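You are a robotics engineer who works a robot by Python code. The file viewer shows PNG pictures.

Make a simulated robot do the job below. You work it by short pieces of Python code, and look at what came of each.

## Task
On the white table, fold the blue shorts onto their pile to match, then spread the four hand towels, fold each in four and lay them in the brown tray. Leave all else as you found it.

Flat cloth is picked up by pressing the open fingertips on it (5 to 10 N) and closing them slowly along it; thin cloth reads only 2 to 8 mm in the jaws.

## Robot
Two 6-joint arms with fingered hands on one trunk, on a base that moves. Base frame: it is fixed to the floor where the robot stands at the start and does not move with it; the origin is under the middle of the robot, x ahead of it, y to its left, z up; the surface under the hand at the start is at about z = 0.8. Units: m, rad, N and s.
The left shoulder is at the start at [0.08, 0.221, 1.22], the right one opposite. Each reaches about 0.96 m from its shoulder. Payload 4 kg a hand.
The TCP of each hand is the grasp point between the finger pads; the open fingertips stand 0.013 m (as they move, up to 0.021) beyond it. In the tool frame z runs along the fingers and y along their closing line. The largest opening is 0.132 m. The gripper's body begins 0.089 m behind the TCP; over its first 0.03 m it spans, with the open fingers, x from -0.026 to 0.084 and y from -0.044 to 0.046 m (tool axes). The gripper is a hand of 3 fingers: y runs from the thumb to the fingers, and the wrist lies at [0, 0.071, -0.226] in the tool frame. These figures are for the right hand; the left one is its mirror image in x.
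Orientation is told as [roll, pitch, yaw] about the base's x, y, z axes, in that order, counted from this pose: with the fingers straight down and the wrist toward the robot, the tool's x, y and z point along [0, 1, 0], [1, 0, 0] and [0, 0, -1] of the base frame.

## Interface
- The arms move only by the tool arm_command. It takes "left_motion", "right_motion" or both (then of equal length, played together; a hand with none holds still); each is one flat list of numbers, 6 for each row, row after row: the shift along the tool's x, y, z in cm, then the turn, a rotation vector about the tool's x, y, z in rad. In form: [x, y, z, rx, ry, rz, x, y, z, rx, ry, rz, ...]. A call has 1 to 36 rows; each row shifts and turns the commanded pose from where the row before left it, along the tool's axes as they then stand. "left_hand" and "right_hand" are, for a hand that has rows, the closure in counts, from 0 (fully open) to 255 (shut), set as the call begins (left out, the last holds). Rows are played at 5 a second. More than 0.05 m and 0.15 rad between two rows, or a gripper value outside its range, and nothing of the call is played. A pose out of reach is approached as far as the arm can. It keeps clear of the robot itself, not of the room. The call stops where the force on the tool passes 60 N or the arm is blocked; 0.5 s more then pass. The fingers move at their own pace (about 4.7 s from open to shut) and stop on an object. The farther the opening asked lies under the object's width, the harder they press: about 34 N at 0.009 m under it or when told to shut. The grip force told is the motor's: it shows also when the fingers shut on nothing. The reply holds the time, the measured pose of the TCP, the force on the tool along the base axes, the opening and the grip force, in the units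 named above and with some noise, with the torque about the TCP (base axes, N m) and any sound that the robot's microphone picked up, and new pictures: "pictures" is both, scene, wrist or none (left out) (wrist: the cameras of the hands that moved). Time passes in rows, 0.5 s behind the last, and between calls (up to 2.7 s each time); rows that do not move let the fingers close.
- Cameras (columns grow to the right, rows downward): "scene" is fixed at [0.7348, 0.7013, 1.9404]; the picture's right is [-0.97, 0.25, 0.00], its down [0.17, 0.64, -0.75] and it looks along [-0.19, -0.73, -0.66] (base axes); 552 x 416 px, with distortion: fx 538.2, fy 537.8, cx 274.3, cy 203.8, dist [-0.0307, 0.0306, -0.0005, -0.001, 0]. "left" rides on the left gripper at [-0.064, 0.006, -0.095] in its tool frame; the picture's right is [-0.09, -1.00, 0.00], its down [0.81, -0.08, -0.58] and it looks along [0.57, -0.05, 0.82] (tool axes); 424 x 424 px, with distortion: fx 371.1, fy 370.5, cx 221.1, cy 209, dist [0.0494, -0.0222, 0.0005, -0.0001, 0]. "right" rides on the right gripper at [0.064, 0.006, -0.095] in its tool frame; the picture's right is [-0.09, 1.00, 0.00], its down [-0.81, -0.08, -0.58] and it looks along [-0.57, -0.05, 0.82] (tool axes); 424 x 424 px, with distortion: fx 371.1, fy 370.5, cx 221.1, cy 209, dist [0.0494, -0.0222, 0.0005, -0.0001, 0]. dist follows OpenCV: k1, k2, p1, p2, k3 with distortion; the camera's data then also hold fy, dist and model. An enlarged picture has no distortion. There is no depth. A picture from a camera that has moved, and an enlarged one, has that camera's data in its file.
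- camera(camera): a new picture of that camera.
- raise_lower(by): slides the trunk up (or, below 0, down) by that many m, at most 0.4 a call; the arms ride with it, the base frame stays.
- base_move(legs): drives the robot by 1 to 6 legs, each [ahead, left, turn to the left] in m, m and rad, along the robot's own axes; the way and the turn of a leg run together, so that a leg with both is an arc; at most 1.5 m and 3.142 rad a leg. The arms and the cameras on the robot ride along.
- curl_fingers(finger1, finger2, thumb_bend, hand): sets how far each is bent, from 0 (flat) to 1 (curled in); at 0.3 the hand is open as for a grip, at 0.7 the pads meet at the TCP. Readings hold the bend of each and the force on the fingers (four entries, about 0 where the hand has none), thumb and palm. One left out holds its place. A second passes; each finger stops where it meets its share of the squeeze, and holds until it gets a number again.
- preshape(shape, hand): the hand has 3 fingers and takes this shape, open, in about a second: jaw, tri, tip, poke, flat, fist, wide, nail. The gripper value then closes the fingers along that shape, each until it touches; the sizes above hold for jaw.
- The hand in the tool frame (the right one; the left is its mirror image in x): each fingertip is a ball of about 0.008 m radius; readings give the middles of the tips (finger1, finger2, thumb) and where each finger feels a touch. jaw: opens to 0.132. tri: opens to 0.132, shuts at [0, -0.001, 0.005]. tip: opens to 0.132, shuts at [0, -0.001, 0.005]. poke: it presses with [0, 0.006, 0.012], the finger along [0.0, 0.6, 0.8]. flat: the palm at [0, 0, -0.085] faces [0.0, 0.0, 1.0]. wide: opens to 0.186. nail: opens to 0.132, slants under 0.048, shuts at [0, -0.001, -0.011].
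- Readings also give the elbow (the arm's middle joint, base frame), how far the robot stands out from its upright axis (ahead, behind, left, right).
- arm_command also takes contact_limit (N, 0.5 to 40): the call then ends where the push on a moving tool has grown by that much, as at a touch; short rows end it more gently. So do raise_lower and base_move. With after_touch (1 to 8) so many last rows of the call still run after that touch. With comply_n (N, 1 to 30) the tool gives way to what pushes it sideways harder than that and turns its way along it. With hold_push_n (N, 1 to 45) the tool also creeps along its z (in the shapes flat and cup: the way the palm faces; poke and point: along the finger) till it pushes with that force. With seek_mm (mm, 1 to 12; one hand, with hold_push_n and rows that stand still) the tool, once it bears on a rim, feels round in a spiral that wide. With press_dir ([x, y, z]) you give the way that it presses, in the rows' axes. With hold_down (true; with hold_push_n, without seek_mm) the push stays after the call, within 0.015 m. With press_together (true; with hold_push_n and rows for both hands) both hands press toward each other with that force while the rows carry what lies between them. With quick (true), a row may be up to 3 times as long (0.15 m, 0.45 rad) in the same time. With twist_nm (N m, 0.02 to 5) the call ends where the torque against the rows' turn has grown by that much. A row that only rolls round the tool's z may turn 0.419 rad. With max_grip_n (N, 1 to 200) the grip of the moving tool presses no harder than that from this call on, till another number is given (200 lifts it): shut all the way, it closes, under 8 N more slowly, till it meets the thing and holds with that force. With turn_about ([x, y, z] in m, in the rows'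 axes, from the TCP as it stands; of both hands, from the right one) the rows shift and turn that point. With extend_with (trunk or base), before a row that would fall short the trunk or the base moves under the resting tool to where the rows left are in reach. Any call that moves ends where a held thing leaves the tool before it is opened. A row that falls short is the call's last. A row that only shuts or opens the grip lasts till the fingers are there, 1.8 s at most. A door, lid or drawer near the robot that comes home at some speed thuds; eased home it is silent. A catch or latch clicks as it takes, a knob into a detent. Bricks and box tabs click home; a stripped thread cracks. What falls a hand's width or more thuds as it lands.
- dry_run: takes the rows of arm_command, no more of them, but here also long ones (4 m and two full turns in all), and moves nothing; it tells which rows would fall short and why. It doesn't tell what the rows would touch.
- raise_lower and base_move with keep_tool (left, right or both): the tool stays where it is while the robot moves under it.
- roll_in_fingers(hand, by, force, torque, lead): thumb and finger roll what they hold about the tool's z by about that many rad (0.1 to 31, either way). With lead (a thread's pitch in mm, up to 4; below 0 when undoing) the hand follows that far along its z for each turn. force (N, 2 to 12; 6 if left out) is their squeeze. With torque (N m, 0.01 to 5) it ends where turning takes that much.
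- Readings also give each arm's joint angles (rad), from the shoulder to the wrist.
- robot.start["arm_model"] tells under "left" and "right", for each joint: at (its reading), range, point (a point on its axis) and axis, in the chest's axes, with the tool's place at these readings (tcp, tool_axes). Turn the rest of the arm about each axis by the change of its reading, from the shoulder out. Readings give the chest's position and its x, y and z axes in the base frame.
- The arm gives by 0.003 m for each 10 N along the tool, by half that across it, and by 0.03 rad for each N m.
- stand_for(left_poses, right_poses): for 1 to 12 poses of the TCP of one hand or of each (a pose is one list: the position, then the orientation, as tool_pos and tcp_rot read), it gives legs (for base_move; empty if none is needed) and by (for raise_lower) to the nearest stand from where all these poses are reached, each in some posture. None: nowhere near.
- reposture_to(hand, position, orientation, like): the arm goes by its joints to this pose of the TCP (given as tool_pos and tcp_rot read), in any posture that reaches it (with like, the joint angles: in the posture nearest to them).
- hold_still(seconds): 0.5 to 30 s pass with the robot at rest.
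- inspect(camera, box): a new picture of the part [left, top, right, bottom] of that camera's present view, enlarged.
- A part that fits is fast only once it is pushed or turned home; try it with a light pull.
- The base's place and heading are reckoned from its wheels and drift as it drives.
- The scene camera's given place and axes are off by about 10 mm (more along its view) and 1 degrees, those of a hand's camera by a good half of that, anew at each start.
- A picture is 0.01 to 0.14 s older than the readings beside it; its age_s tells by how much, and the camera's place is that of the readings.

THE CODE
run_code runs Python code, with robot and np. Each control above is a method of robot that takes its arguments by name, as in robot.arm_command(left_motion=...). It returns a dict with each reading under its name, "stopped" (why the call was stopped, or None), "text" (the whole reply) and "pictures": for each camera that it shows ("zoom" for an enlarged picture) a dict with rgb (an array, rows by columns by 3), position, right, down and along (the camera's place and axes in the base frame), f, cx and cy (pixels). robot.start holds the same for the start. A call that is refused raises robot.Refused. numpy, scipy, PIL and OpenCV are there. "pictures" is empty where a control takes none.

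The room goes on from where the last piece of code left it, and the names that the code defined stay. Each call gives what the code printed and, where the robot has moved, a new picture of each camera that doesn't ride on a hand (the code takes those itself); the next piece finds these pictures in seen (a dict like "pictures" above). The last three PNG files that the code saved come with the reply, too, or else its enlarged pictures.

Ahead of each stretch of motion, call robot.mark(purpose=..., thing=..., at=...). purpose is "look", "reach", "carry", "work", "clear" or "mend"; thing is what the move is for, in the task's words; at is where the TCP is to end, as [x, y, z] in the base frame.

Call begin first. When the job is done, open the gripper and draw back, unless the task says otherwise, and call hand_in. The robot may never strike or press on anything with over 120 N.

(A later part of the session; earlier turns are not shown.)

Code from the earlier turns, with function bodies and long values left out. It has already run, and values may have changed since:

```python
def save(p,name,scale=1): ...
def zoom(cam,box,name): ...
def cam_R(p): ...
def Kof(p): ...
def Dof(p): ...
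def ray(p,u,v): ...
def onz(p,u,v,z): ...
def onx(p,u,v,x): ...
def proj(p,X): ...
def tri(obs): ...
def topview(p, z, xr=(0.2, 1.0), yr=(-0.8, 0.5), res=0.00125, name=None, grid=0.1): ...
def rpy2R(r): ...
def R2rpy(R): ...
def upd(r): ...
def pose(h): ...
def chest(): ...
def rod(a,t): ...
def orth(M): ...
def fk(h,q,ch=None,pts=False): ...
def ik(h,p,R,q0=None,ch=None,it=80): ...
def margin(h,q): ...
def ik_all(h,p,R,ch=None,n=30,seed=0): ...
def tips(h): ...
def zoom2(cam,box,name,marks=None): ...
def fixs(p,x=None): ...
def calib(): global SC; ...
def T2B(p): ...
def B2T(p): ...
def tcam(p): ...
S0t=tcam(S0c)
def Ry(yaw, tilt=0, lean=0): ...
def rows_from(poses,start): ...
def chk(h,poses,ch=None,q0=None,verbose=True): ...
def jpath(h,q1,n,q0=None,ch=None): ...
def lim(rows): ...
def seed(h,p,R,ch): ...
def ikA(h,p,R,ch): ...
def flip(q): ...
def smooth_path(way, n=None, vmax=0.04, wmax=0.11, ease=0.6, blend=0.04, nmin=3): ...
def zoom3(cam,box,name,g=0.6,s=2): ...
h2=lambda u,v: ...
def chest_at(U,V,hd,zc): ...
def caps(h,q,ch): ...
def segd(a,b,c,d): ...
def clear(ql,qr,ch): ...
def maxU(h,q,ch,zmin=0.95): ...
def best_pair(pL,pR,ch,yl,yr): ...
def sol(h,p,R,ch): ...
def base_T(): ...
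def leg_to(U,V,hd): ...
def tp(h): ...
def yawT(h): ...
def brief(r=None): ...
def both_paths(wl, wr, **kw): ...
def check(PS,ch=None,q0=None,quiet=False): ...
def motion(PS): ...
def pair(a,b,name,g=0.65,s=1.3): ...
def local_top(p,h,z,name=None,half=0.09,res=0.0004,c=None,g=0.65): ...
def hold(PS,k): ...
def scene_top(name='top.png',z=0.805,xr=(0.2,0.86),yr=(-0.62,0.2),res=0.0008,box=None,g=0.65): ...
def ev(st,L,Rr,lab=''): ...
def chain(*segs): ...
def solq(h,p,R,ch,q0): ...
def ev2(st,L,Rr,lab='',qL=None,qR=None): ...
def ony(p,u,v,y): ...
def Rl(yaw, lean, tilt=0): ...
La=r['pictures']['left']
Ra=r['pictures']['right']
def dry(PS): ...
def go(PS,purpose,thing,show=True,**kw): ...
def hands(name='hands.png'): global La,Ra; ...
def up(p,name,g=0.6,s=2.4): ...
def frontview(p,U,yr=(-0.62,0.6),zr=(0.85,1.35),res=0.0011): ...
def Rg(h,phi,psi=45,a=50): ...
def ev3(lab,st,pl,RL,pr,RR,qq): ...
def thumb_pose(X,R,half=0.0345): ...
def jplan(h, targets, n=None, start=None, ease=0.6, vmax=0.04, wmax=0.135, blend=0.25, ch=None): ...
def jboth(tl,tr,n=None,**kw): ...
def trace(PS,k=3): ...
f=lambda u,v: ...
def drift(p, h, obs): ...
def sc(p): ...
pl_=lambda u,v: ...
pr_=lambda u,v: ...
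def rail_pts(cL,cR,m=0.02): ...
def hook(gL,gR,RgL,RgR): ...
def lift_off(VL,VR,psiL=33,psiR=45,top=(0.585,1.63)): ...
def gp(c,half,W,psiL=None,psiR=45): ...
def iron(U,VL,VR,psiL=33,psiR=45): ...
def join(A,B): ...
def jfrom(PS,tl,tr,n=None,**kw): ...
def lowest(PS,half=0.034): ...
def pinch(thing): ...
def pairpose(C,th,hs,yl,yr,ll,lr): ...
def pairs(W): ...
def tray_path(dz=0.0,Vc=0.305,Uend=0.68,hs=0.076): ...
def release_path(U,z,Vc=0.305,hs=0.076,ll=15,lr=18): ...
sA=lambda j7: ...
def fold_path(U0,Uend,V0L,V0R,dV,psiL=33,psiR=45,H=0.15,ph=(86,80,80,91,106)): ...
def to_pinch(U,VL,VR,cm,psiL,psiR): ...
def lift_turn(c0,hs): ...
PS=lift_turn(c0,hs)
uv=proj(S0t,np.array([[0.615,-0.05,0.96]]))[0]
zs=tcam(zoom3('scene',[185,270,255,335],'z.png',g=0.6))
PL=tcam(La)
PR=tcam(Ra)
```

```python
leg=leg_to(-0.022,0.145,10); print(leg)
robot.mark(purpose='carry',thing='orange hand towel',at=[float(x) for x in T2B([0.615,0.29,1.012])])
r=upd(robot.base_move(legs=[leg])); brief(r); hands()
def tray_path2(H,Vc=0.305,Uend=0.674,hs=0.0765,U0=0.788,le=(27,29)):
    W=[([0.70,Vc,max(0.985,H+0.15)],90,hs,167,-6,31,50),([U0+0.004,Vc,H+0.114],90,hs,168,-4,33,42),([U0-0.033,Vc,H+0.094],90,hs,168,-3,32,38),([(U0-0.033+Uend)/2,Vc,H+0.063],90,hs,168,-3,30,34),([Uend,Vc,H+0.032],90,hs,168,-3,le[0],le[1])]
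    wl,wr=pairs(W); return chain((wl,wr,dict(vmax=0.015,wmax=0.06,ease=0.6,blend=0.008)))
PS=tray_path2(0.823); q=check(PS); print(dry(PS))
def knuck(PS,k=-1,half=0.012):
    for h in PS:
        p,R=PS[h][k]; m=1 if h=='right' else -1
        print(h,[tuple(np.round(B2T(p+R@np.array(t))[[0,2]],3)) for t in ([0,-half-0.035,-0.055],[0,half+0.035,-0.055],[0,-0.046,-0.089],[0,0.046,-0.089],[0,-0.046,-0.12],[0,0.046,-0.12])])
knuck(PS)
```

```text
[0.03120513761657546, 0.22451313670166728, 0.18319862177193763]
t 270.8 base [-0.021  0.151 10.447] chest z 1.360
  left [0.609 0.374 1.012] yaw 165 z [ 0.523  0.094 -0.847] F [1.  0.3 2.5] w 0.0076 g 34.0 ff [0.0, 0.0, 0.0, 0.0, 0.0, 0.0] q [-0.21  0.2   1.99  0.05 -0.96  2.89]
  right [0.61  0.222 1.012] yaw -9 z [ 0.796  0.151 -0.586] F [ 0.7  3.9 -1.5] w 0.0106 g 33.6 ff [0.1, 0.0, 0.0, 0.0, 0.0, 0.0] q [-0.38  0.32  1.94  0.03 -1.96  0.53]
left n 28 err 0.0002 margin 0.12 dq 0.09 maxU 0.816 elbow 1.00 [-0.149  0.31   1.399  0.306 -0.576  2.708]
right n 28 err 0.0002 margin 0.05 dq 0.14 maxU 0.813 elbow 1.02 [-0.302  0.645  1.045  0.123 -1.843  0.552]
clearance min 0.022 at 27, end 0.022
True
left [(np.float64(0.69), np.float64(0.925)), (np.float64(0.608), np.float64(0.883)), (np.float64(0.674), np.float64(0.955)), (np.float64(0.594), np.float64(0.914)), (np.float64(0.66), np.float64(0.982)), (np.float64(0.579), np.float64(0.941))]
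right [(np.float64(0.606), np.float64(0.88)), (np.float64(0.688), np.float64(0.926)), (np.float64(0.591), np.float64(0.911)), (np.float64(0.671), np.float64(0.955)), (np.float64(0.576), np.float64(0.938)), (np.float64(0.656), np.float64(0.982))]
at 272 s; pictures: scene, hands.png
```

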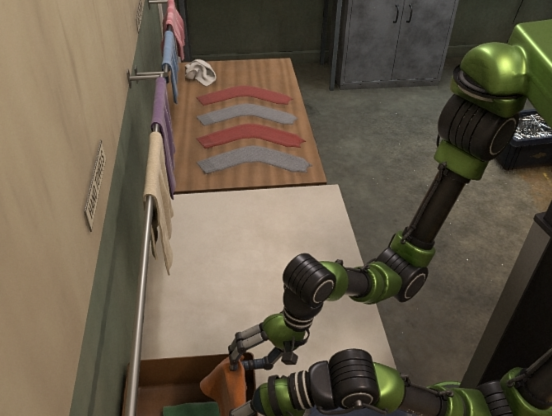

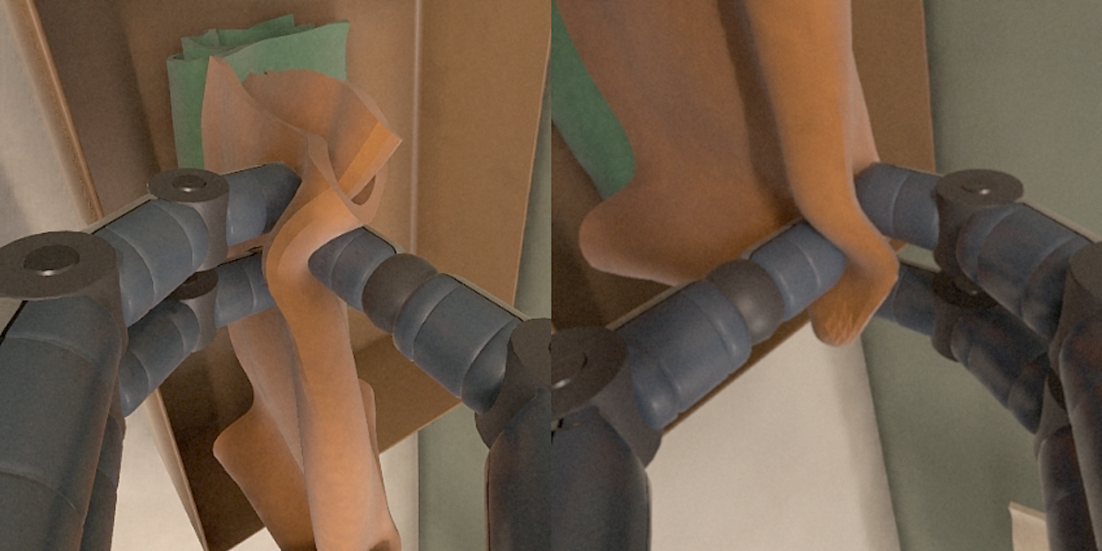

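```python
PL=tcam(La); PR=tcam(Ra)
for nm,uv,z_ in [('green near-left',(168,57),0.826),('green near',(176,165),0.826),('green far-left',(348,23),0.818),('green far',(345,78),0.818),('rim near',(5,15),0.904),('rim near',(92,190),0.904),('rim near',(200,520),0.904),('far wall foot',(415,100),0.806),('far rim',(535,150),0.904),('right rim',(420,425),0.904)]:
    print(nm,onz(PL,*pl_(*uv),z_))
print('green right',onz(PR,*pr_(603,197),0.826))
```

```text
green near-left [0.652 0.408 0.826]
green near [0.641 0.353 0.826]
green far-left [0.776 0.408 0.818]
green far [0.771 0.376 0.818]
rim near [0.578 0.434 0.904]
rim near [0.585 0.373 0.904]
rim near [0.582 0.168 0.904]
far wall foot [0.846 0.346 0.806]
far rim [0.857 0.319 0.904]
right rim [0.757 0.129 0.904]
green right [0.643 0.218 0.826]
at 272 s; pictures: none, as the robot has not moved
```

```python
PS=tray_path2(0.823,Vc=0.302,Uend=0.672,le=(25,26)); q=check(PS); knuck(PS)
go(PS,'carry','orange hand towel')
zs=tcam(zoom3('scene',[135,345,275,416],'z.png',g=0.55))
```

```text
left n 28 err 0.0002 margin 0.12 dq 0.10 maxU 0.815 elbow 1.00 [-0.155  0.322  1.399  0.276 -0.618  2.742]
right n 28 err 0.0002 margin 0.05 dq 0.14 maxU 0.813 elbow 1.02 [-0.29   0.673  1.002  0.147 -1.876  0.547]
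clearance min 0.022 at 25, end 0.022
left [(np.float64(0.69), np.float64(0.924)), (np.float64(0.607), np.float64(0.885)), (np.float64(0.675), np.float64(0.955)), (np.float64(0.594), np.float64(0.917)), (np.float64(0.662), np.float64(0.983)), (np.float64(0.581), np.float64(0.945))]
right [(np.float64(0.606), np.float64(0.884)), (np.float64(0.69), np.float64(0.925)), (np.float64(0.592), np.float64(0.915)), (np.float64(0.674), np.float64(0.955)), (np.float64(0.578), np.float64(0.943)), (np.float64(0.661), np.float64(0.983))]
t 278.1 base [-0.021  0.151 10.447] chest z 1.360
  left [0.673 0.378 0.856] yaw 167 z [ 0.429  0.002 -0.903] F [1.6 1.  2.4] w 0.0076 g 33.4 ff [0.0, 0.0, 0.0, 0.0, 0.1, 0.0] q [-0.16  0.31  1.42  0.27 -0.62  2.75]
  right [0.673 0.228 0.856] yaw -3 z [ 0.447  0.003 -0.894] F [1.6 2.3 0. ] w 0.0106 g 34.2 ff [0.0, 0.0, 0.0, 0.1, 0.1, 0.0] q [-0.3   0.66  1.04  0.15 -1.88  0.55]
at 278 s; pictures: scene, hands.png, z.png
```

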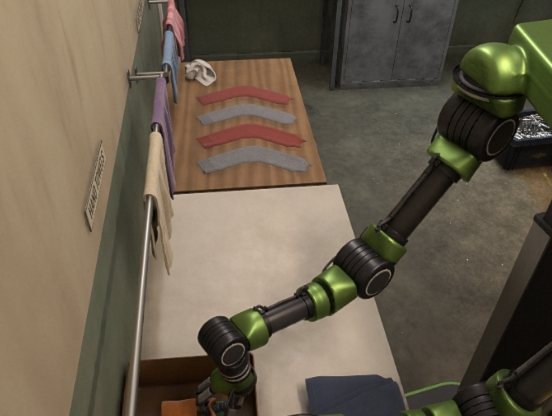

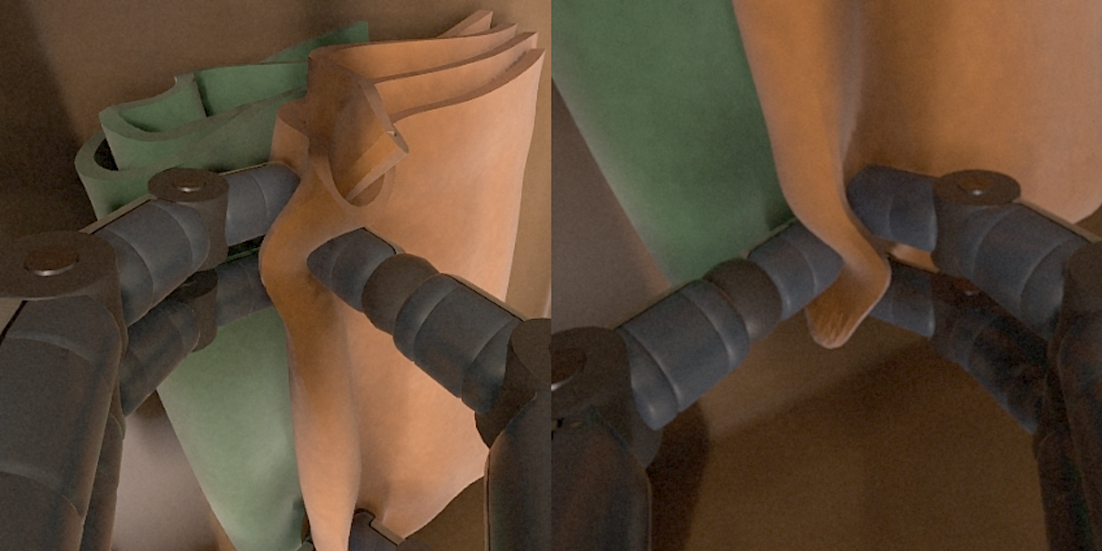

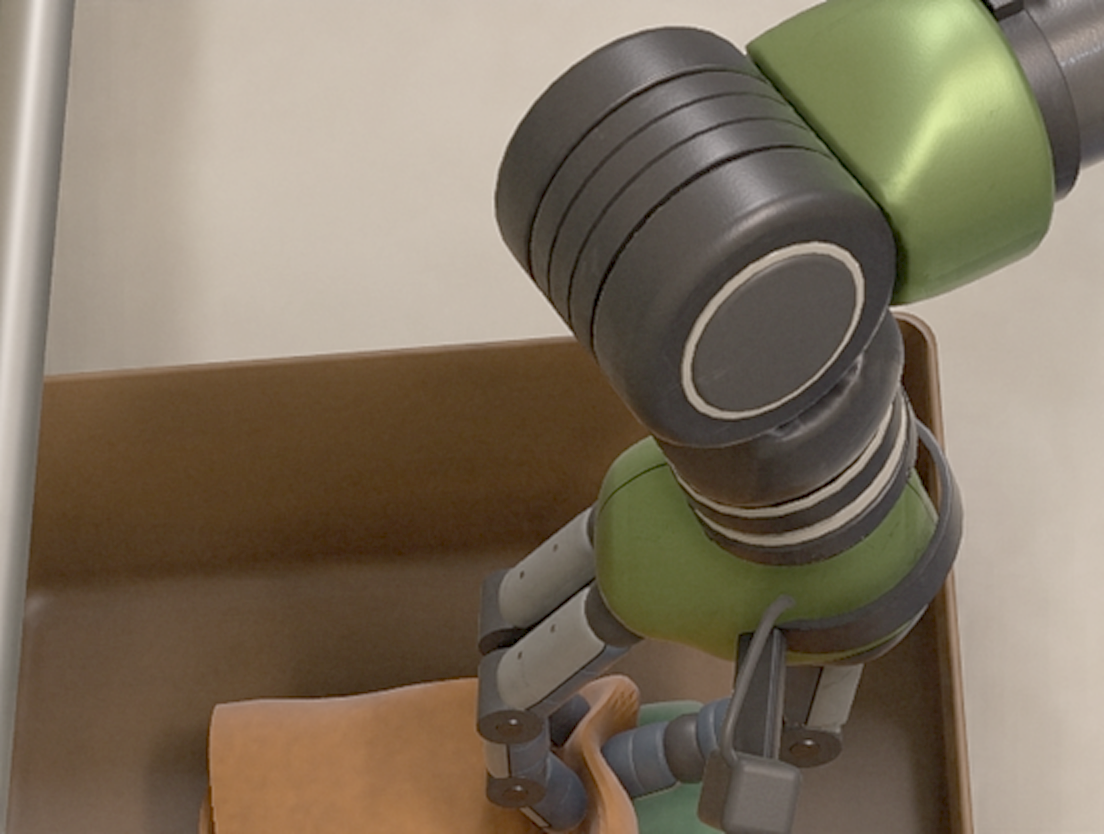

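```python
def release2(U,z,Vc=0.302,hs=0.0765,ll=21,lr=22,dU=0.007):
    a=pairs([([U+dU,Vc,z+0.004],90,hs,168,-3,ll,lr)]); b=pairs([([U+dU-0.002,Vc,z+0.05],90,hs,168,-3,ll+2,lr+8),([0.655,Vc-0.01,max(0.99,z+0.125)],90,hs+0.015,150,5,25,48)])
    return chain((a[0],a[1],dict(n=4,ease=0)),(b[0],b[1],dict(vmax=0.018,wmax=0.08,ease=0.7,blend=0.02)))
PS=release2(0.672,0.855); q=check(PS); knuck(PS,3,0.02)
go(PS,'clear','orange hand towel',left_hand=195,right_hand=190)
zs=tcam(zoom3('scene',[135,345,275,416],'z.png',g=0.55))
```

```text
left n 14 err 0.0002 margin 0.20 dq 0.08 maxU 0.704 elbow 1.02 [-0.104  0.385  1.722  0.447 -1.1    2.469]
right n 14 err 0.0133 margin 0.00 dq 0.11 maxU 0.723 elbow 1.04 [-0.354  0.462  1.677 -0.135 -2.007  0.407]
clearance min 0.021 at 0, end 0.058
left [(np.float64(0.71), np.float64(0.93)), (np.float64(0.609), np.float64(0.891)), (np.float64(0.689), np.float64(0.958)), (np.float64(0.605), np.float64(0.926)), (np.float64(0.678), np.float64(0.987)), (np.float64(0.594), np.float64(0.955))]
right [(np.float64(0.607), np.float64(0.889)), (np.float64(0.709), np.float64(0.931)), (np.float64(0.603), np.float64(0.924)), (np.float64(0.688), np.float64(0.959)), (np.float64(0.591), np.float64(0.953)), (np.float64(0.677), np.float64(0.987))]
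dry: ['right hand would fall short: row 10, 11, 13 (row 10: joint 5 at its end (1 is at the shoulder); short by 0.012 m and 0.035 rad; the last pose is in reach with the trunk moved by 0.05 m; with extend_with the robot looks for a place from which the rows are in reach)']
Traceback (most recent call last):
  File "code127", line 5, in <module>
    go(PS,'clear','orange hand towel',left_hand=195,right_hand=190)
    ~~^^^^^^^^^^^^^^^^^^^^^^^^^^^^^^^^^^^^^^^^^^^^^^^^^^^^^^^^^^^^^
  File "code51", line 6, in go
    if not dry(PS): raise RuntimeError('dry run failed')
                    ^^^^^^^^^^^^^^^^^^^^^^^^^^^^^^^^^^^^
RuntimeError: dry run failed
at 278 s; pictures: scene
```

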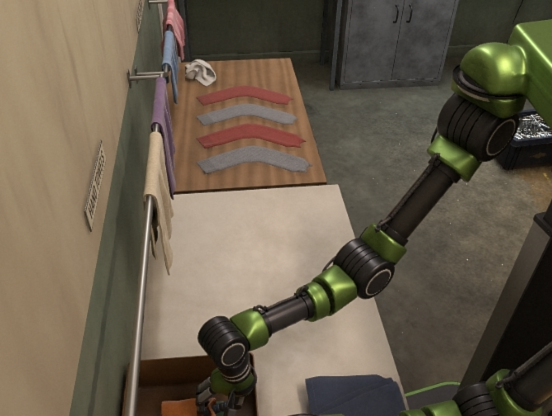

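```python
def release2(U,z,Vc=0.302,hs=0.0765,ll=21,lr=23,dU=0.007):
    a=pairs([([U+dU,Vc,z+0.004],90,hs,168,-3,ll,lr)]); b=pairs([([U+dU-0.002,Vc,z+0.05],90,hs,168,-3,ll+2,lr+13),([0.655,Vc-0.01,max(0.99,z+0.125)],90,hs+0.015,150,5,25,55)])
    return chain((a[0],a[1],dict(n=4,ease=0)),(b[0],b[1],dict(vmax=0.018,wmax=0.08,ease=0.7,blend=0.02)))
PS=release2(0.672,0.855); q=check(PS)
for k in (3,5,7,9): knuck({'right':PS['right']},k,0.022)
print(dry(PS))
```

```text
left n 14 err 0.0002 margin 0.20 dq 0.08 maxU 0.704 elbow 1.02 [-0.104  0.385  1.722  0.447 -1.1    2.469]
right n 14 err 0.0001 margin 0.07 dq 0.11 maxU 0.719 elbow 1.03 [-0.379  0.394  1.734 -0.199 -1.927  0.414]
clearance min 0.021 at 0, end 0.058
right [(np.float64(0.605), np.float64(0.887)), (np.float64(0.71), np.float64(0.932)), (np.float64(0.602), np.float64(0.923)), (np.float64(0.687), np.float64(0.959)), (np.float64(0.59), np.float64(0.952)), (np.float64(0.674), np.float64(0.987))]
right [(np.float64(0.602), np.float64(0.898)), (np.float64(0.703), np.float64(0.95)), (np.float64(0.596), np.float64(0.933)), (np.float64(0.678), np.float64(0.975)), (np.float64(0.582), np.float64(0.96)), (np.float64(0.663), np.float64(1.003))]
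right [(np.float64(0.597), np.float64(0.917)), (np.float64(0.69), np.float64(0.984)), (np.float64(0.586), np.float64(0.951)), (np.float64(0.661), np.float64(1.005)), (np.float64(0.568), np.float64(0.976)), (np.float64(0.643), np.float64(1.03))]
right [(np.float64(0.588), np.float64(0.942)), (np.float64(0.67), np.float64(1.021)), (np.float64(0.572), np.float64(0.974)), (np.float64(0.638), np.float64(1.038)), (np.float64(0.551), np.float64(0.996)), (np.float64(0.617), np.float64(1.06))]
True
at 278 s; pictures: scene
```

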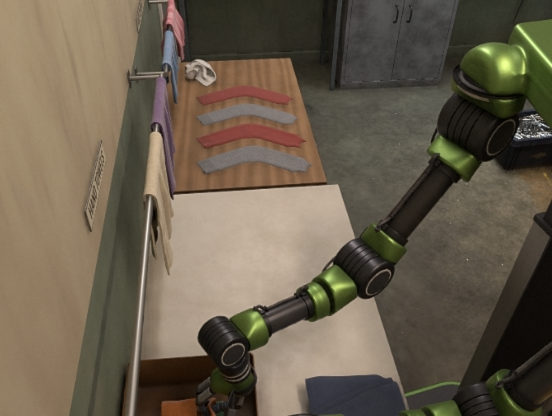

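```python
go(PS,'clear','orange hand towel',left_hand=195,right_hand=195)
zs=tcam(zoom3('scene',[135,345,275,416],'z.png',g=0.55))
```

```text
t 282.0 base [-0.021  0.151 10.447] chest z 1.360
  left [0.656 0.385 0.989] yaw 148 z [ 0.412 -0.003 -0.911] F [1.5 4.3 1.4] w 0.0315 g 0.0 ff [0.0, 0.1, 0.0, 0.1, 0.1, 0.0] q [-0.1   0.39  1.73  0.44 -1.11  2.48]
  right [0.655 0.199 0.989] yaw 9 z [ 0.813 -0.002 -0.582] F [ 0.3 -0.4 -1.1] w 0.0308 g 0.0 ff [0.0, 0.0, 0.0, 0.0, 0.0, 0.0] q [-0.38  0.4   1.74 -0.2  -1.94  0.41]
at 282 s; pictures: scene, hands.png, z.png
```

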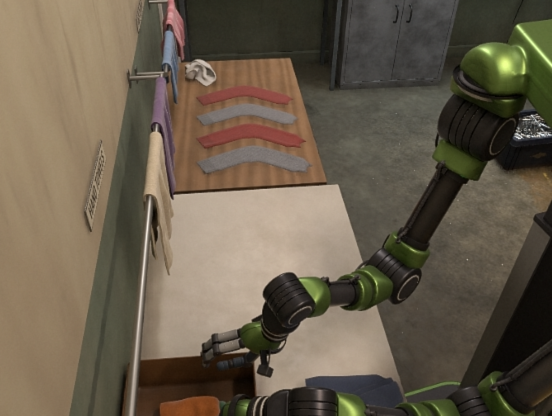

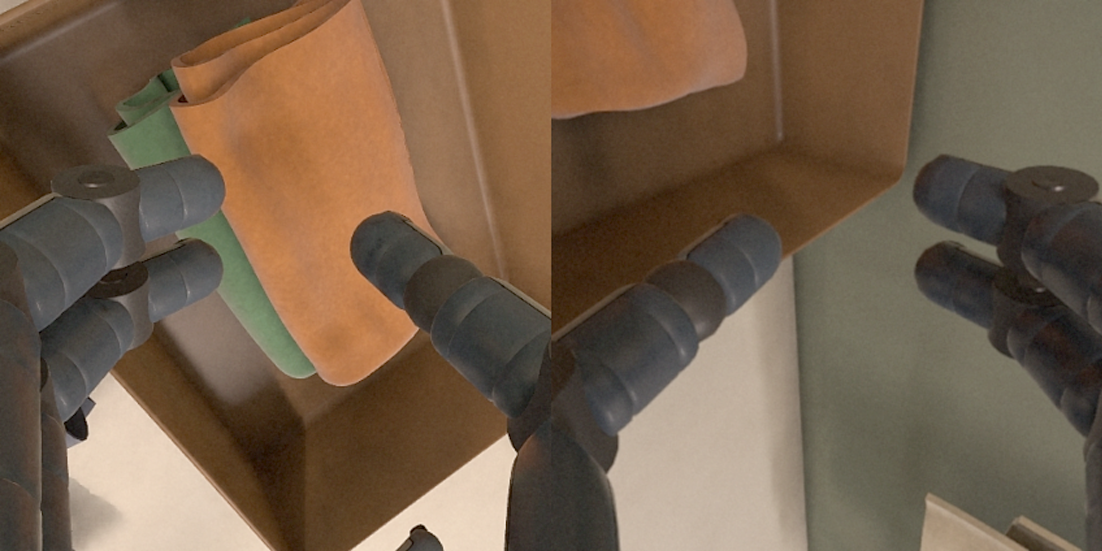

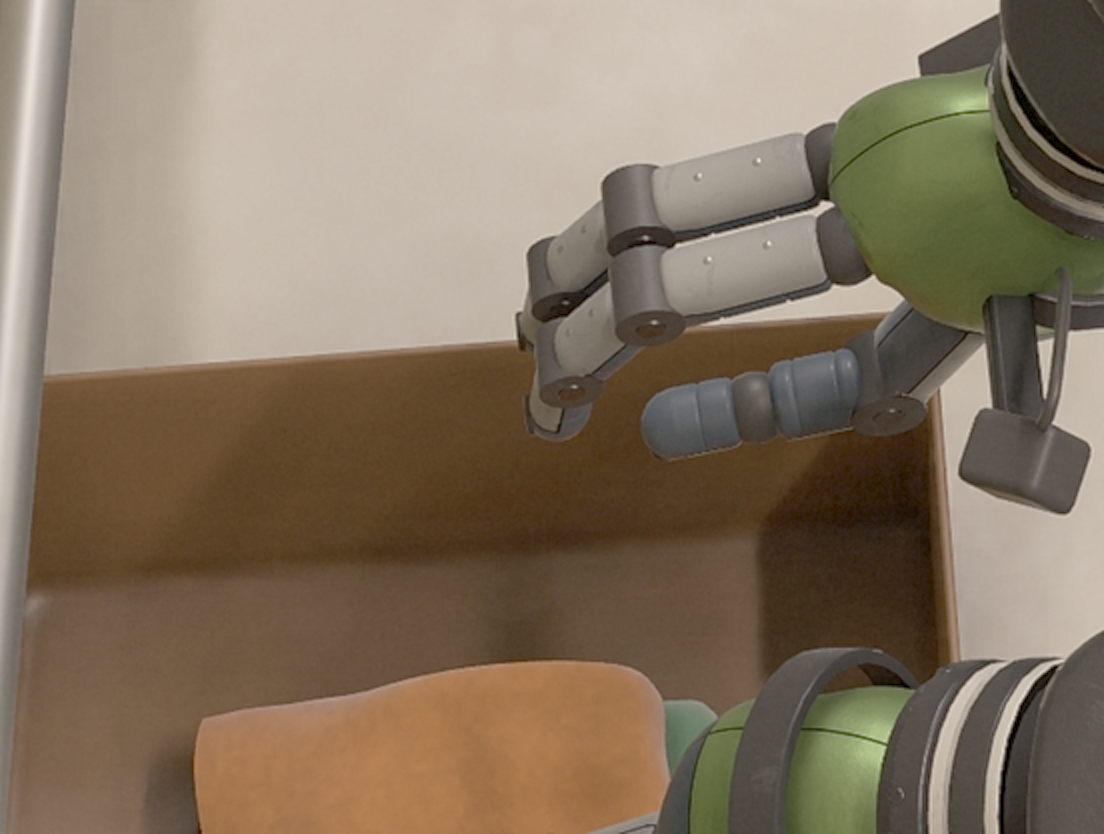

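```python
PL=tcam(La); PR=tcam(Ra)
print('near-left',onz(PL,*pl_(171,103),0.843),'near-right',onz(PL,*pl_(318,375),0.843),'far',onz(PL,*pl_(412,180),0.83),'far-left',onz(PL,*pl_(360,0),0.832))
print('near-right tri',tri([(PL,*pl_(335,383)),(zs,*h2(630,668))]))
print('far-right tri',tri([(PR,*pr_(745,72)),(zs,*h2(201,720))]))
print('beige left corner',tri([(PR,*pr_(928,493)),(S0t,169,272)]))
leg=leg_to(-0.035,-0.085,0); print(leg)
robot.mark(purpose='reach',thing='beige hand towel',at=[float(x) for x in T2B([0.67,0.02,0.99])])
r=upd(robot.base_move(legs=[leg])); brief(r); hands()
```

```text
near-left [0.667 0.406 0.843] near-right [0.66  0.209 0.843] far [0.778 0.291 0.83 ] far-left [0.78  0.4   0.832]
near-right tri (array([0.668, 0.184, 0.833]), [array([-0.6,  0.5]), array([-1.2,  0.1])])
far-right tri (array([0.785, 0.193, 0.835]), [array([4.4, 6.1]), array([2.5, 8.9])])
beige left corner (array([ 0.761, -0.055,  0.988]), [array([-0.4,  5.1]), array([-1.3,  1.2])])
[-0.035238969379937105, -0.23442460801076487, -0.18233430342749532]
t 284.3 base [-0.04  -0.095 -0.668] chest z 1.360
  left [0.674 0.007 0.99 ] yaw 137 z [ 0.404 -0.08  -0.911] F [2.2 4.  2.1] w 0.0315 g 0.1 ff [0.0, 0.0, 0.1, 0.0, 0.0, 0.1] q [-0.1   0.39  1.73  0.44 -1.11  2.48]
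  right [ 0.638 -0.174  0.989] yaw -2 z [ 0.797 -0.156 -0.583] F [ 0.5 -0.8 -0.7] w 0.0308 g 0.1 ff [0.1, 0.0, 0.2, 0.0, 0.0, 0.0] q [-0.38  0.4   1.74 -0.2  -1.94  0.41]
at 284 s; pictures: scene, hands.png
```

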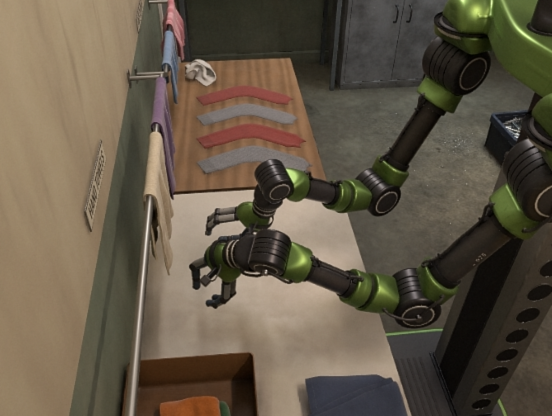

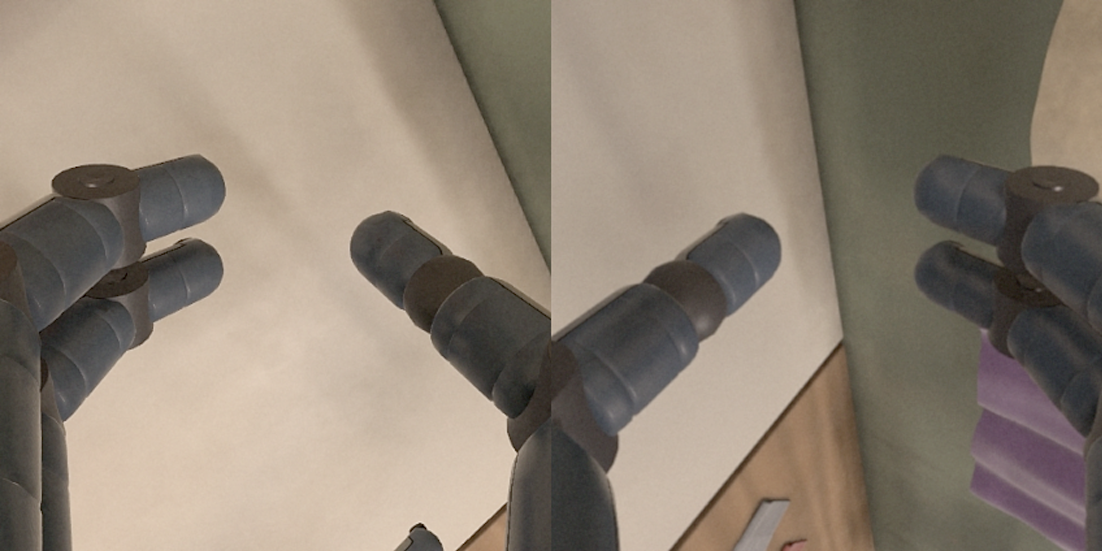

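```python
zs=tcam(zoom3('scene',[125,170,215,285],'z.png',g=0.6))
RgL=Rg('left',32,42); RgR=Rg('right',32,42)
PS=jboth([([0.66,-0.01,1.02],Rl(60,55)),([0.68,-0.050,1.008],RgL)],[([0.68,-0.26,1.008],RgR)])
q=check(PS); lowest(PS); print(dry(PS))
```

```text
left n 32 err 0.0002 margin 0.55 dq 0.14 maxU 0.725 elbow 0.99 [-0.204  0.123  1.677 -0.129 -0.66  -0.535]
right n 32 err 0.0002 margin 0.08 dq 0.06 maxU 0.716 elbow 0.99 [ 0.06   0.112  1.691  0.286 -0.685 -0.979]
clearance min 0.061 at 0, end 0.151
left lowest [0.961, 0.962, 0.964, 0.969, 0.977, 0.988, 0.991, 0.992, 0.988, 0.974, 0.962, 0.954, 0.947, 0.942, 0.939, 0.936]
right lowest [0.949, 0.946, 0.943, 0.941, 0.936, 0.931, 0.926, 0.923, 0.922, 0.922, 0.923, 0.925, 0.927, 0.93, 0.932, 0.934]
True
at 284 s; pictures: scene, z.png
```

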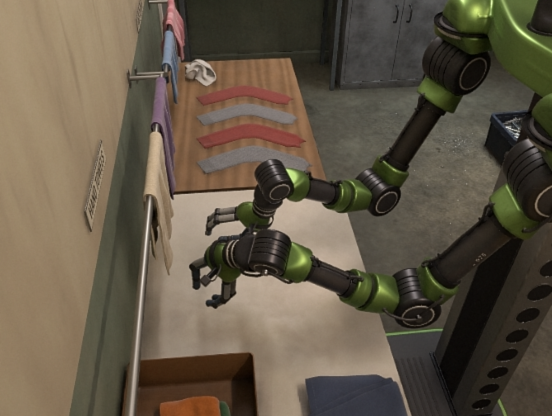

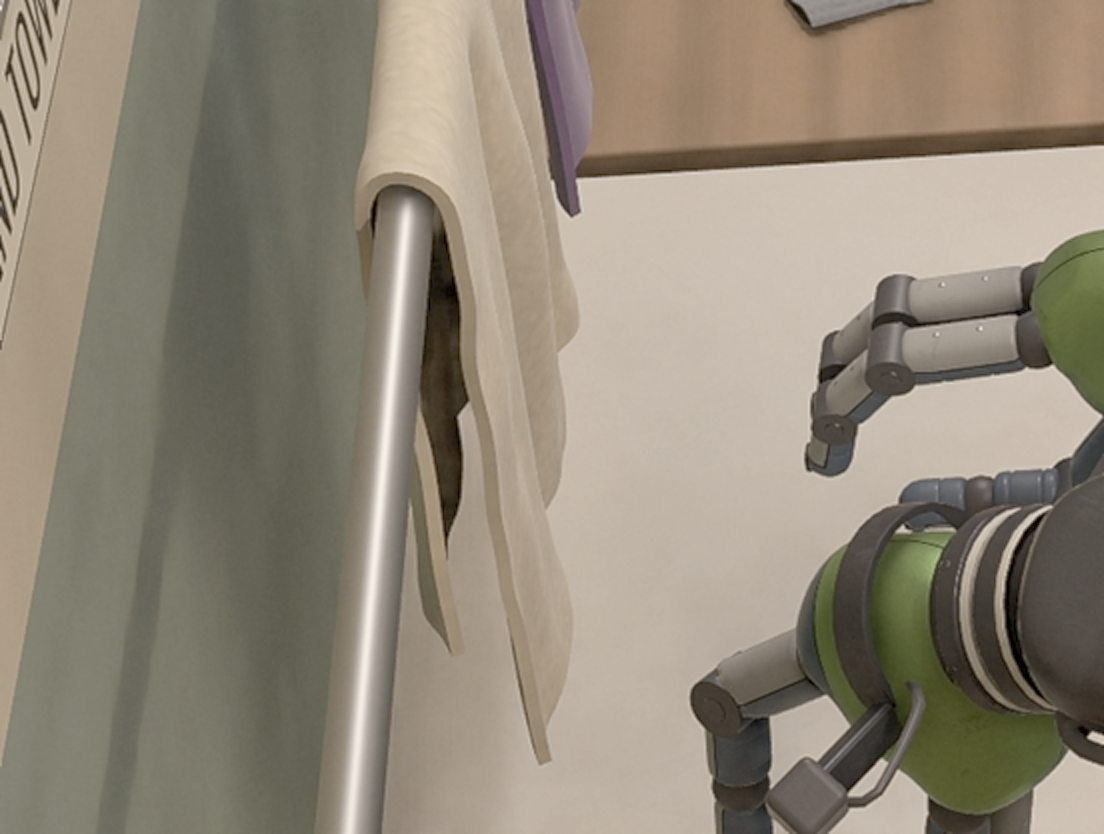

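```python
PS=jboth([([0.65,-0.015,1.01],Rl(60,55)),([0.68,-0.050,1.008],RgL)],[([0.68,-0.26,1.008],RgR)])
q=check(PS)
go(PS,'reach','beige hand towel',left_hand=110,right_hand=110)
zs=tcam(zoom3('scene',[125,170,215,285],'z.png',g=0.6))
```

```text
left n 32 err 0.0002 margin 0.57 dq 0.14 maxU 0.720 elbow 0.99 [-0.204  0.123  1.677 -0.129 -0.66  -0.534]
right n 32 err 0.0002 margin 0.08 dq 0.06 maxU 0.716 elbow 0.99 [ 0.06   0.112  1.691  0.286 -0.685 -0.979]
clearance min 0.061 at 0, end 0.151
t 291.4 base [-0.04  -0.095 -0.668] chest z 1.360
  left [ 0.68  -0.05   1.008] yaw -133 z [ 0.847 -0.512  0.144] F [1.4 1.3 1. ] w 0.0749 g 0.0 ff [0.0, 0.0, 0.1, 0.0, 0.0, 0.0] q [-0.21  0.12  1.69 -0.13 -0.66 -0.53]
  right [ 0.68  -0.259  1.008] yaw 133 z [0.845 0.515 0.143] F [-0.3  1.4 -1.6] w 0.0756 g 0.0 ff [0.0, 0.1, 0.0, 0.1, 0.0, 0.0] q [ 0.06  0.11  1.7   0.29 -0.69 -0.99]
at 291 s; pictures: scene, hands.png, z.png
```

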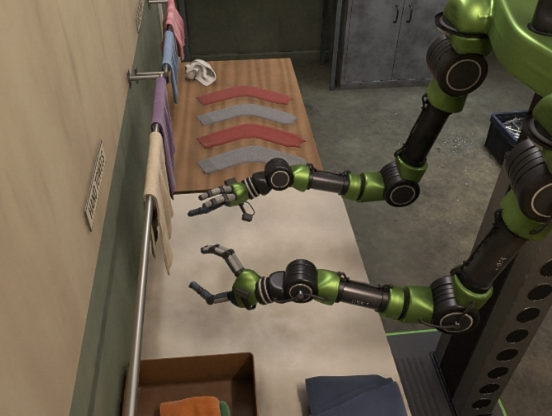

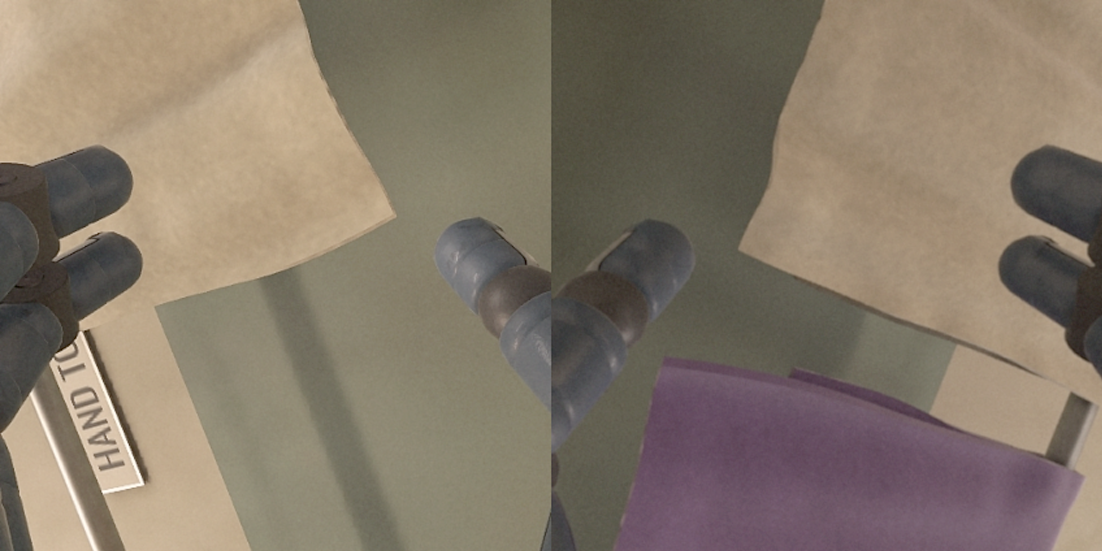

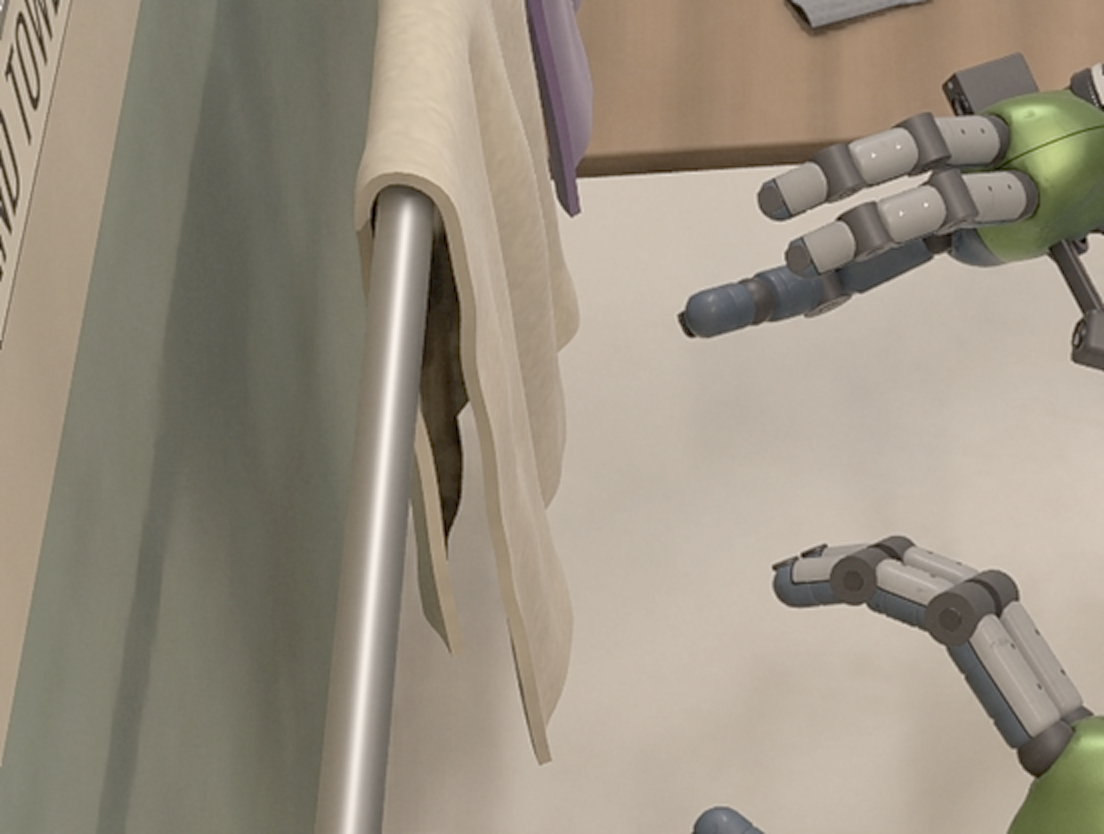

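```python
PL=tcam(La); PR=tcam(Ra)
Xt,e=tri([(PR,*pr_(660,252)),(zs,*h2(710,312))]); print('R thumb',Xt,e,'told',B2T(tips('right'))[2])
Xt2,e=tri([(PL,*pl_(467,252)),(zs,*h2(722,834))]); print('L thumb',Xt2,e,'told',B2T(tips('left'))[2])
print('beige L',tri([(PL,*pl_(394,215)),(zs,*h2(545,763))]))
print('purple L',tri([(PR,*pr_(664,360)),(zs,*h2(575,215))]))
for u in (0.745,0.755,0.765):
    X=onx(PR,*pr_(739,250),u); print('beige R',X,proj(zs,X)[0]*2)
print('beige back L', [ (z_,onz(zs,*h2(458,654),z_)) for z_ in (1.02,1.03,1.04)])
```

```text
R thumb [ 0.708 -0.274  0.973] [array([3.4, 5.8]), array([-0.2,  2.9])] told [ 0.701 -0.277  0.971]
L thumb [ 0.703 -0.033  0.969] [array([7.7, 4.1]), array([-0.4, -4.3])] told [ 0.701 -0.032  0.971]
beige L (array([ 0.757, -0.048,  0.992]), [array([4.4, 2.2]), array([ 0.2, -3.8])])
purple L (array([ 0.757, -0.316,  0.99 ]), [array([1. , 1.8]), array([-0.3,  1.1])])
beige R [ 0.745 -0.267  0.998] [599.479 285.375]
beige R [ 0.755 -0.268  1.001] [571.055 281.801]
beige R [ 0.765 -0.269  1.003] [542.556 278.217]
beige back L [(1.02, array([ 0.783, -0.069,  1.02 ])), (1.03, array([ 0.781, -0.059,  1.03 ])), (1.04, array([ 0.779, -0.05 ,  1.04 ]))]
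at 291 s; pictures: none, as the robot has not moved
```

```python
z3=tcam(zoom3('scene',[150,185,200,230],'z.png',g=0.7))
for u in (0.745,0.755,0.765,0.775):
    X=onx(PR,*pr_(739,250),u); print(u,proj(z3,X)[0]*2)
# lower edge as the right camera sees it, put on planes
for uv in [(739,250),(755,215),(770,180),(775,130),(790,80),(822,5)]:
    print(uv,[np.round(proj(z3,onx(PR,*pr_(*uv),u))[0]*2) for u in (0.745,0.755,0.765)], onx(PR,*pr_(*uv),0.755))
```

```text
0.745 [580.46  451.897]
0.755 [507.676 442.746]
0.765 [434.702 433.57 ]
0.775 [361.537 424.371]
(739, 250) [array([580., 452.]), array([508., 443.]), array([435., 434.])] [ 0.755 -0.268  1.001]
(755, 215) [array([577., 511.]), array([504., 505.]), array([430., 500.])] [ 0.755 -0.254  1.001]
(770, 180) [array([574., 572.]), array([500., 570.]), array([425., 568.])] [ 0.755 -0.239  1.002]
(775, 130) [array([575., 676.]), array([500., 681.]), array([424., 685.])] [ 0.755 -0.222  0.997]
(790, 80) [array([572., 770.]), array([496., 780.]), array([420., 791.])] [ 0.755 -0.203  0.996]
(822, 5) [array([566., 903.]), array([488., 922.]), array([410., 941.])] [ 0.755 -0.174  0.998]
at 291 s; pictures: z.png
```

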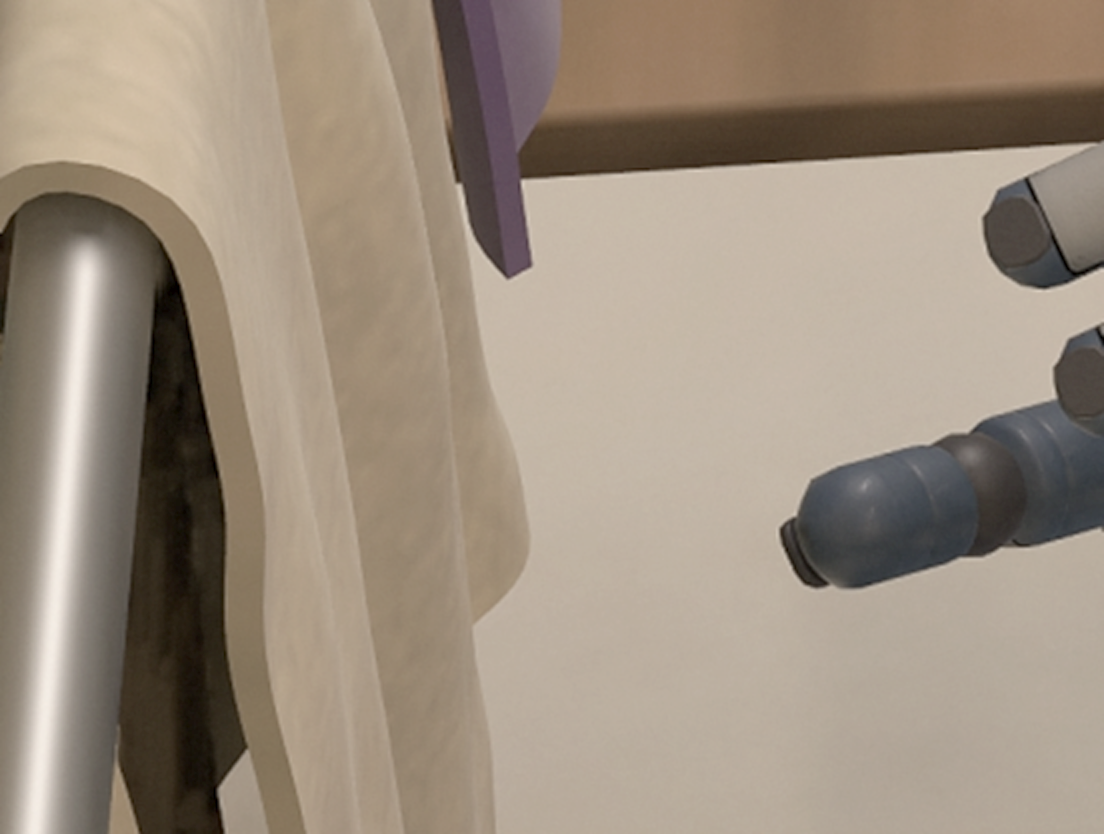

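```python
def hook2(gL,gR,RgL,RgR):
    f=lambda g,s,R:[(g+[-0.035,s*0.008,-0.008],R),(g+[-0.008,s*0.005,-0.007],R),(g+[0.001,s*0.001,0.0],R)]
    return chain((f(gL,1,RgL),f(gR,-1,RgR),dict(vmax=0.014,blend=0.005,ease=0.6)))
def close2(gL,gR,RgL,RgR):
    return chain(([(gL+[0.004,0.002,0.002],RgL)],[(gR+[0.004,-0.002,0.002],RgR)],dict(n=4,ease=0.0)),([(gL+[-0.003,0,0.001],RgL)],[(gR+[-0.003,0,0.001],RgR)],dict(n=9,ease=0.0)))
gL,gR=rail_pts([0.756,-0.048,0.993],[0.760,-0.269,1.002]); print(gL,gR)
PS=hook2(gL,gR,RgL,RgR); q=check(PS)
go(PS,'reach','beige hand towel')
zs=tcam(zoom3('scene',[135,185,215,290],'z.png',g=0.7))
print(B2T(tips('left')),B2T(tips('right')))
```

```text
[ 0.756 -0.068  1.013] [ 0.76  -0.249  1.022]
left n 8 err 0.0001 margin 0.91 dq 0.05 maxU 0.780 elbow 0.99 [-0.206  0.341  1.395 -0.143 -0.597 -0.517]
right n 8 err 0.0001 margin 0.90 dq 0.05 maxU 0.784 elbow 0.99 [ 0.03   0.334  1.43   0.258 -0.641 -0.951]
clearance min 0.124 at 7, end 0.124
t 293.5 base [-0.04  -0.095 -0.668] chest z 1.360
  left [ 0.758 -0.067  1.013] yaw -133 z [ 0.847 -0.512  0.144] F [1.4 1.2 1.1] w 0.0749 g 0.0 ff [0.0, 0.0, 0.0, 0.0, 0.1, 0.0] q [-0.21  0.33  1.41 -0.14 -0.6  -0.52]
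  right [ 0.761 -0.25   1.022] yaw 132 z [0.85  0.508 0.143] F [-0.5  0.6 -1.4] w 0.0756 g 0.1 ff [0.0, 0.0, 0.0, 0.0, 0.0, 0.1] q [ 0.03  0.32  1.45  0.24 -0.64 -0.94]
[[ 0.74  -0.097  1.044]
 [ 0.748 -0.08   1.057]
 [ 0.779 -0.05   0.976]] [[ 0.744 -0.218  1.052]
 [ 0.752 -0.235  1.066]
 [ 0.782 -0.268  0.985]]
at 294 s; pictures: scene, hands.png, z.png
```

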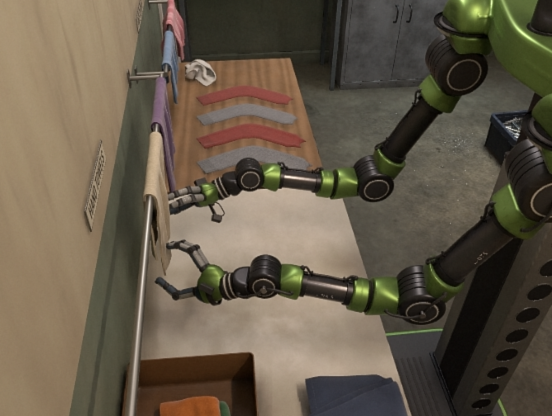

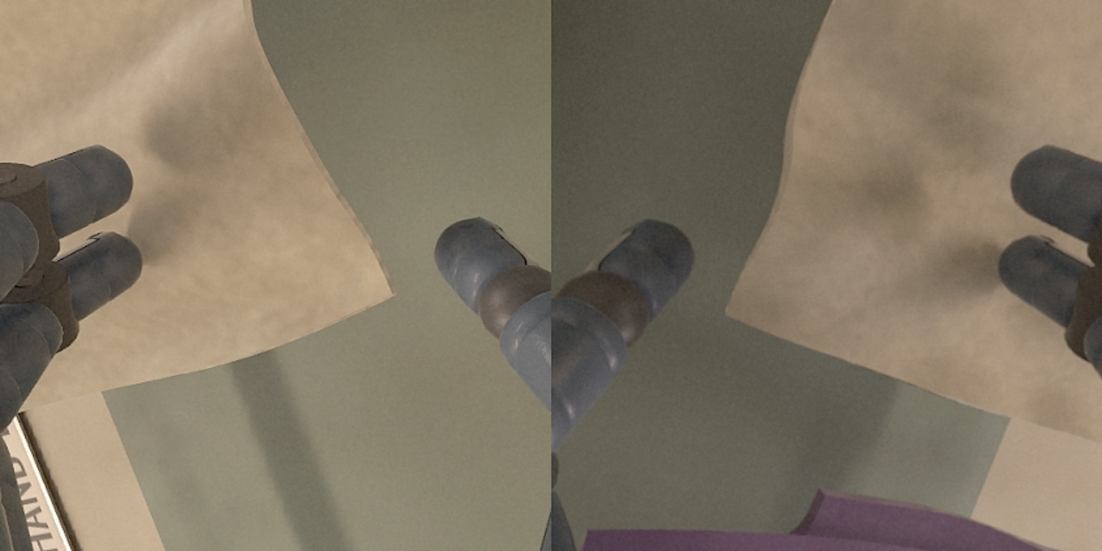

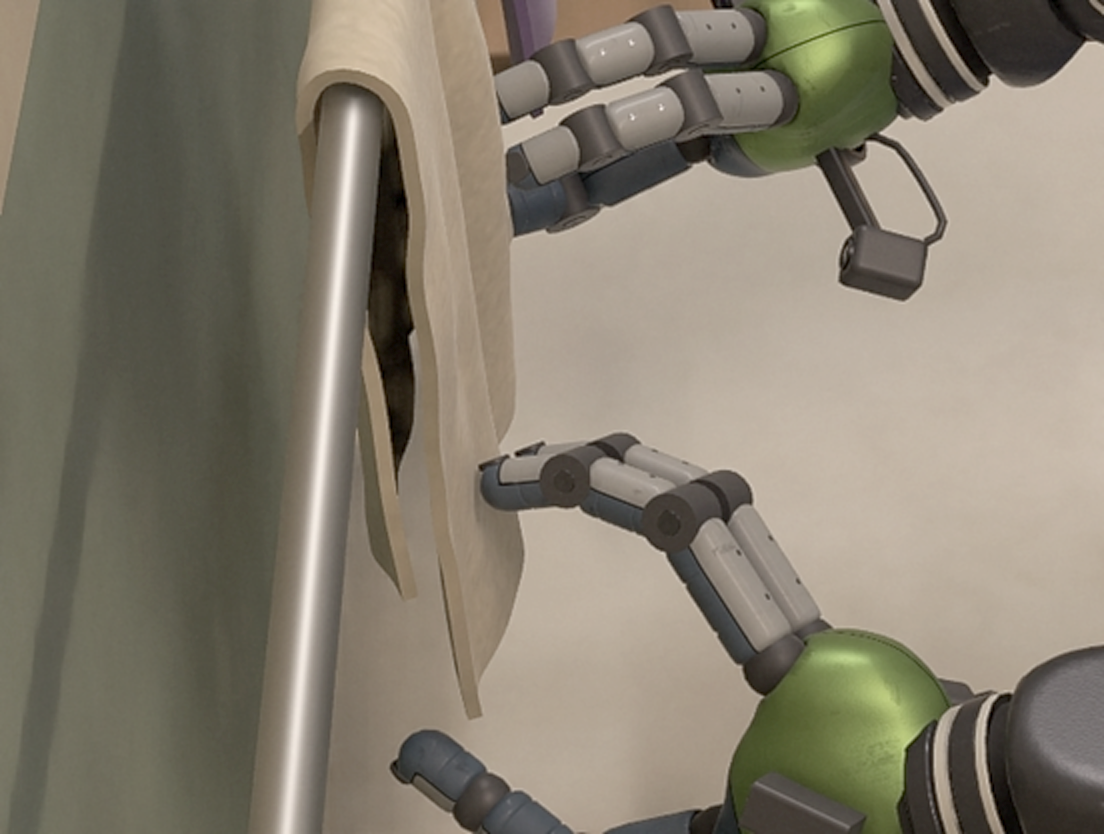

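```python
PL2=tcam(La); PR2=tcam(Ra)
X,e=tri([(PL2,*pl_(393,295)),(zs,*h2(476,717))]); Xt,e2=tri([(PL2,*pl_(467,252)),(zs,*h2(427,757))]); print('L corner',X,e,'thumb',Xt,e2,'rel',X-Xt)
print('R corner two views',tri([(PR,*pr_(739,250)),(PR2,*pr_(726,314))]))
for u in (0.755,0.76,0.765,0.77): print(onx(PR2,*pr_(726,314),u))
print('L two views',tri([(PL,*pl_(394,215)),(PL2,*pl_(393,295))]))
```

```text
L corner [ 0.766 -0.048  0.992] [array([6.3, 3.5]), array([-0. , -3.8])] thumb [ 0.783 -0.05   0.974] [array([7.1, 3.6]), array([-0.4, -4.3])] rel [-0.017  0.002  0.018]
R corner two views (array([ 0.759, -0.268,  1.001]), [array([-0.7, -0.1]), array([1.3, 0.2])])
[ 0.755 -0.268  1.   ]
[ 0.76  -0.269  1.001]
[ 0.765 -0.27   1.002]
[ 0.77  -0.271  1.003]
L two views (array([ 0.768, -0.05 ,  0.994]), [array([ 1.3, -0. ]), array([-2., -0.])])
at 294 s; pictures: none, as the robot has not moved
```

```python
gL=gL+[0.003,-0.001,0]; gR=gR+[0.001,0,0]
PS=close2(gL,gR,RgL,RgR)
go(PS,'reach','beige hand towel',left_hand=255,right_hand=255)
zs=tcam(zoom3('scene',[135,185,215,290],'z.png',g=0.7))
```

```text
t 297.9 base [-0.04  -0.095 -0.668] chest z 1.360
  left [ 0.755 -0.068  1.014] yaw -133 z [ 0.847 -0.512  0.144] F [1.2 1.1 0.9] w 0.0000 g 30.0 ff [0.1, 0.0, 0.0, 0.1, 0.1, 0.0] q [-0.21  0.33  1.42 -0.15 -0.6  -0.51]
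  right [ 0.758 -0.249  1.023] yaw 133 z [0.845 0.515 0.143] F [ 0.2  1.4 -1.4] w 0.0000 g 33.3 ff [0.1, 0.0, 0.0, 0.0, 0.1, 0.1] q [ 0.03  0.32  1.46  0.26 -0.65 -0.95]
at 298 s; pictures: scene, hands.png, z.png
```

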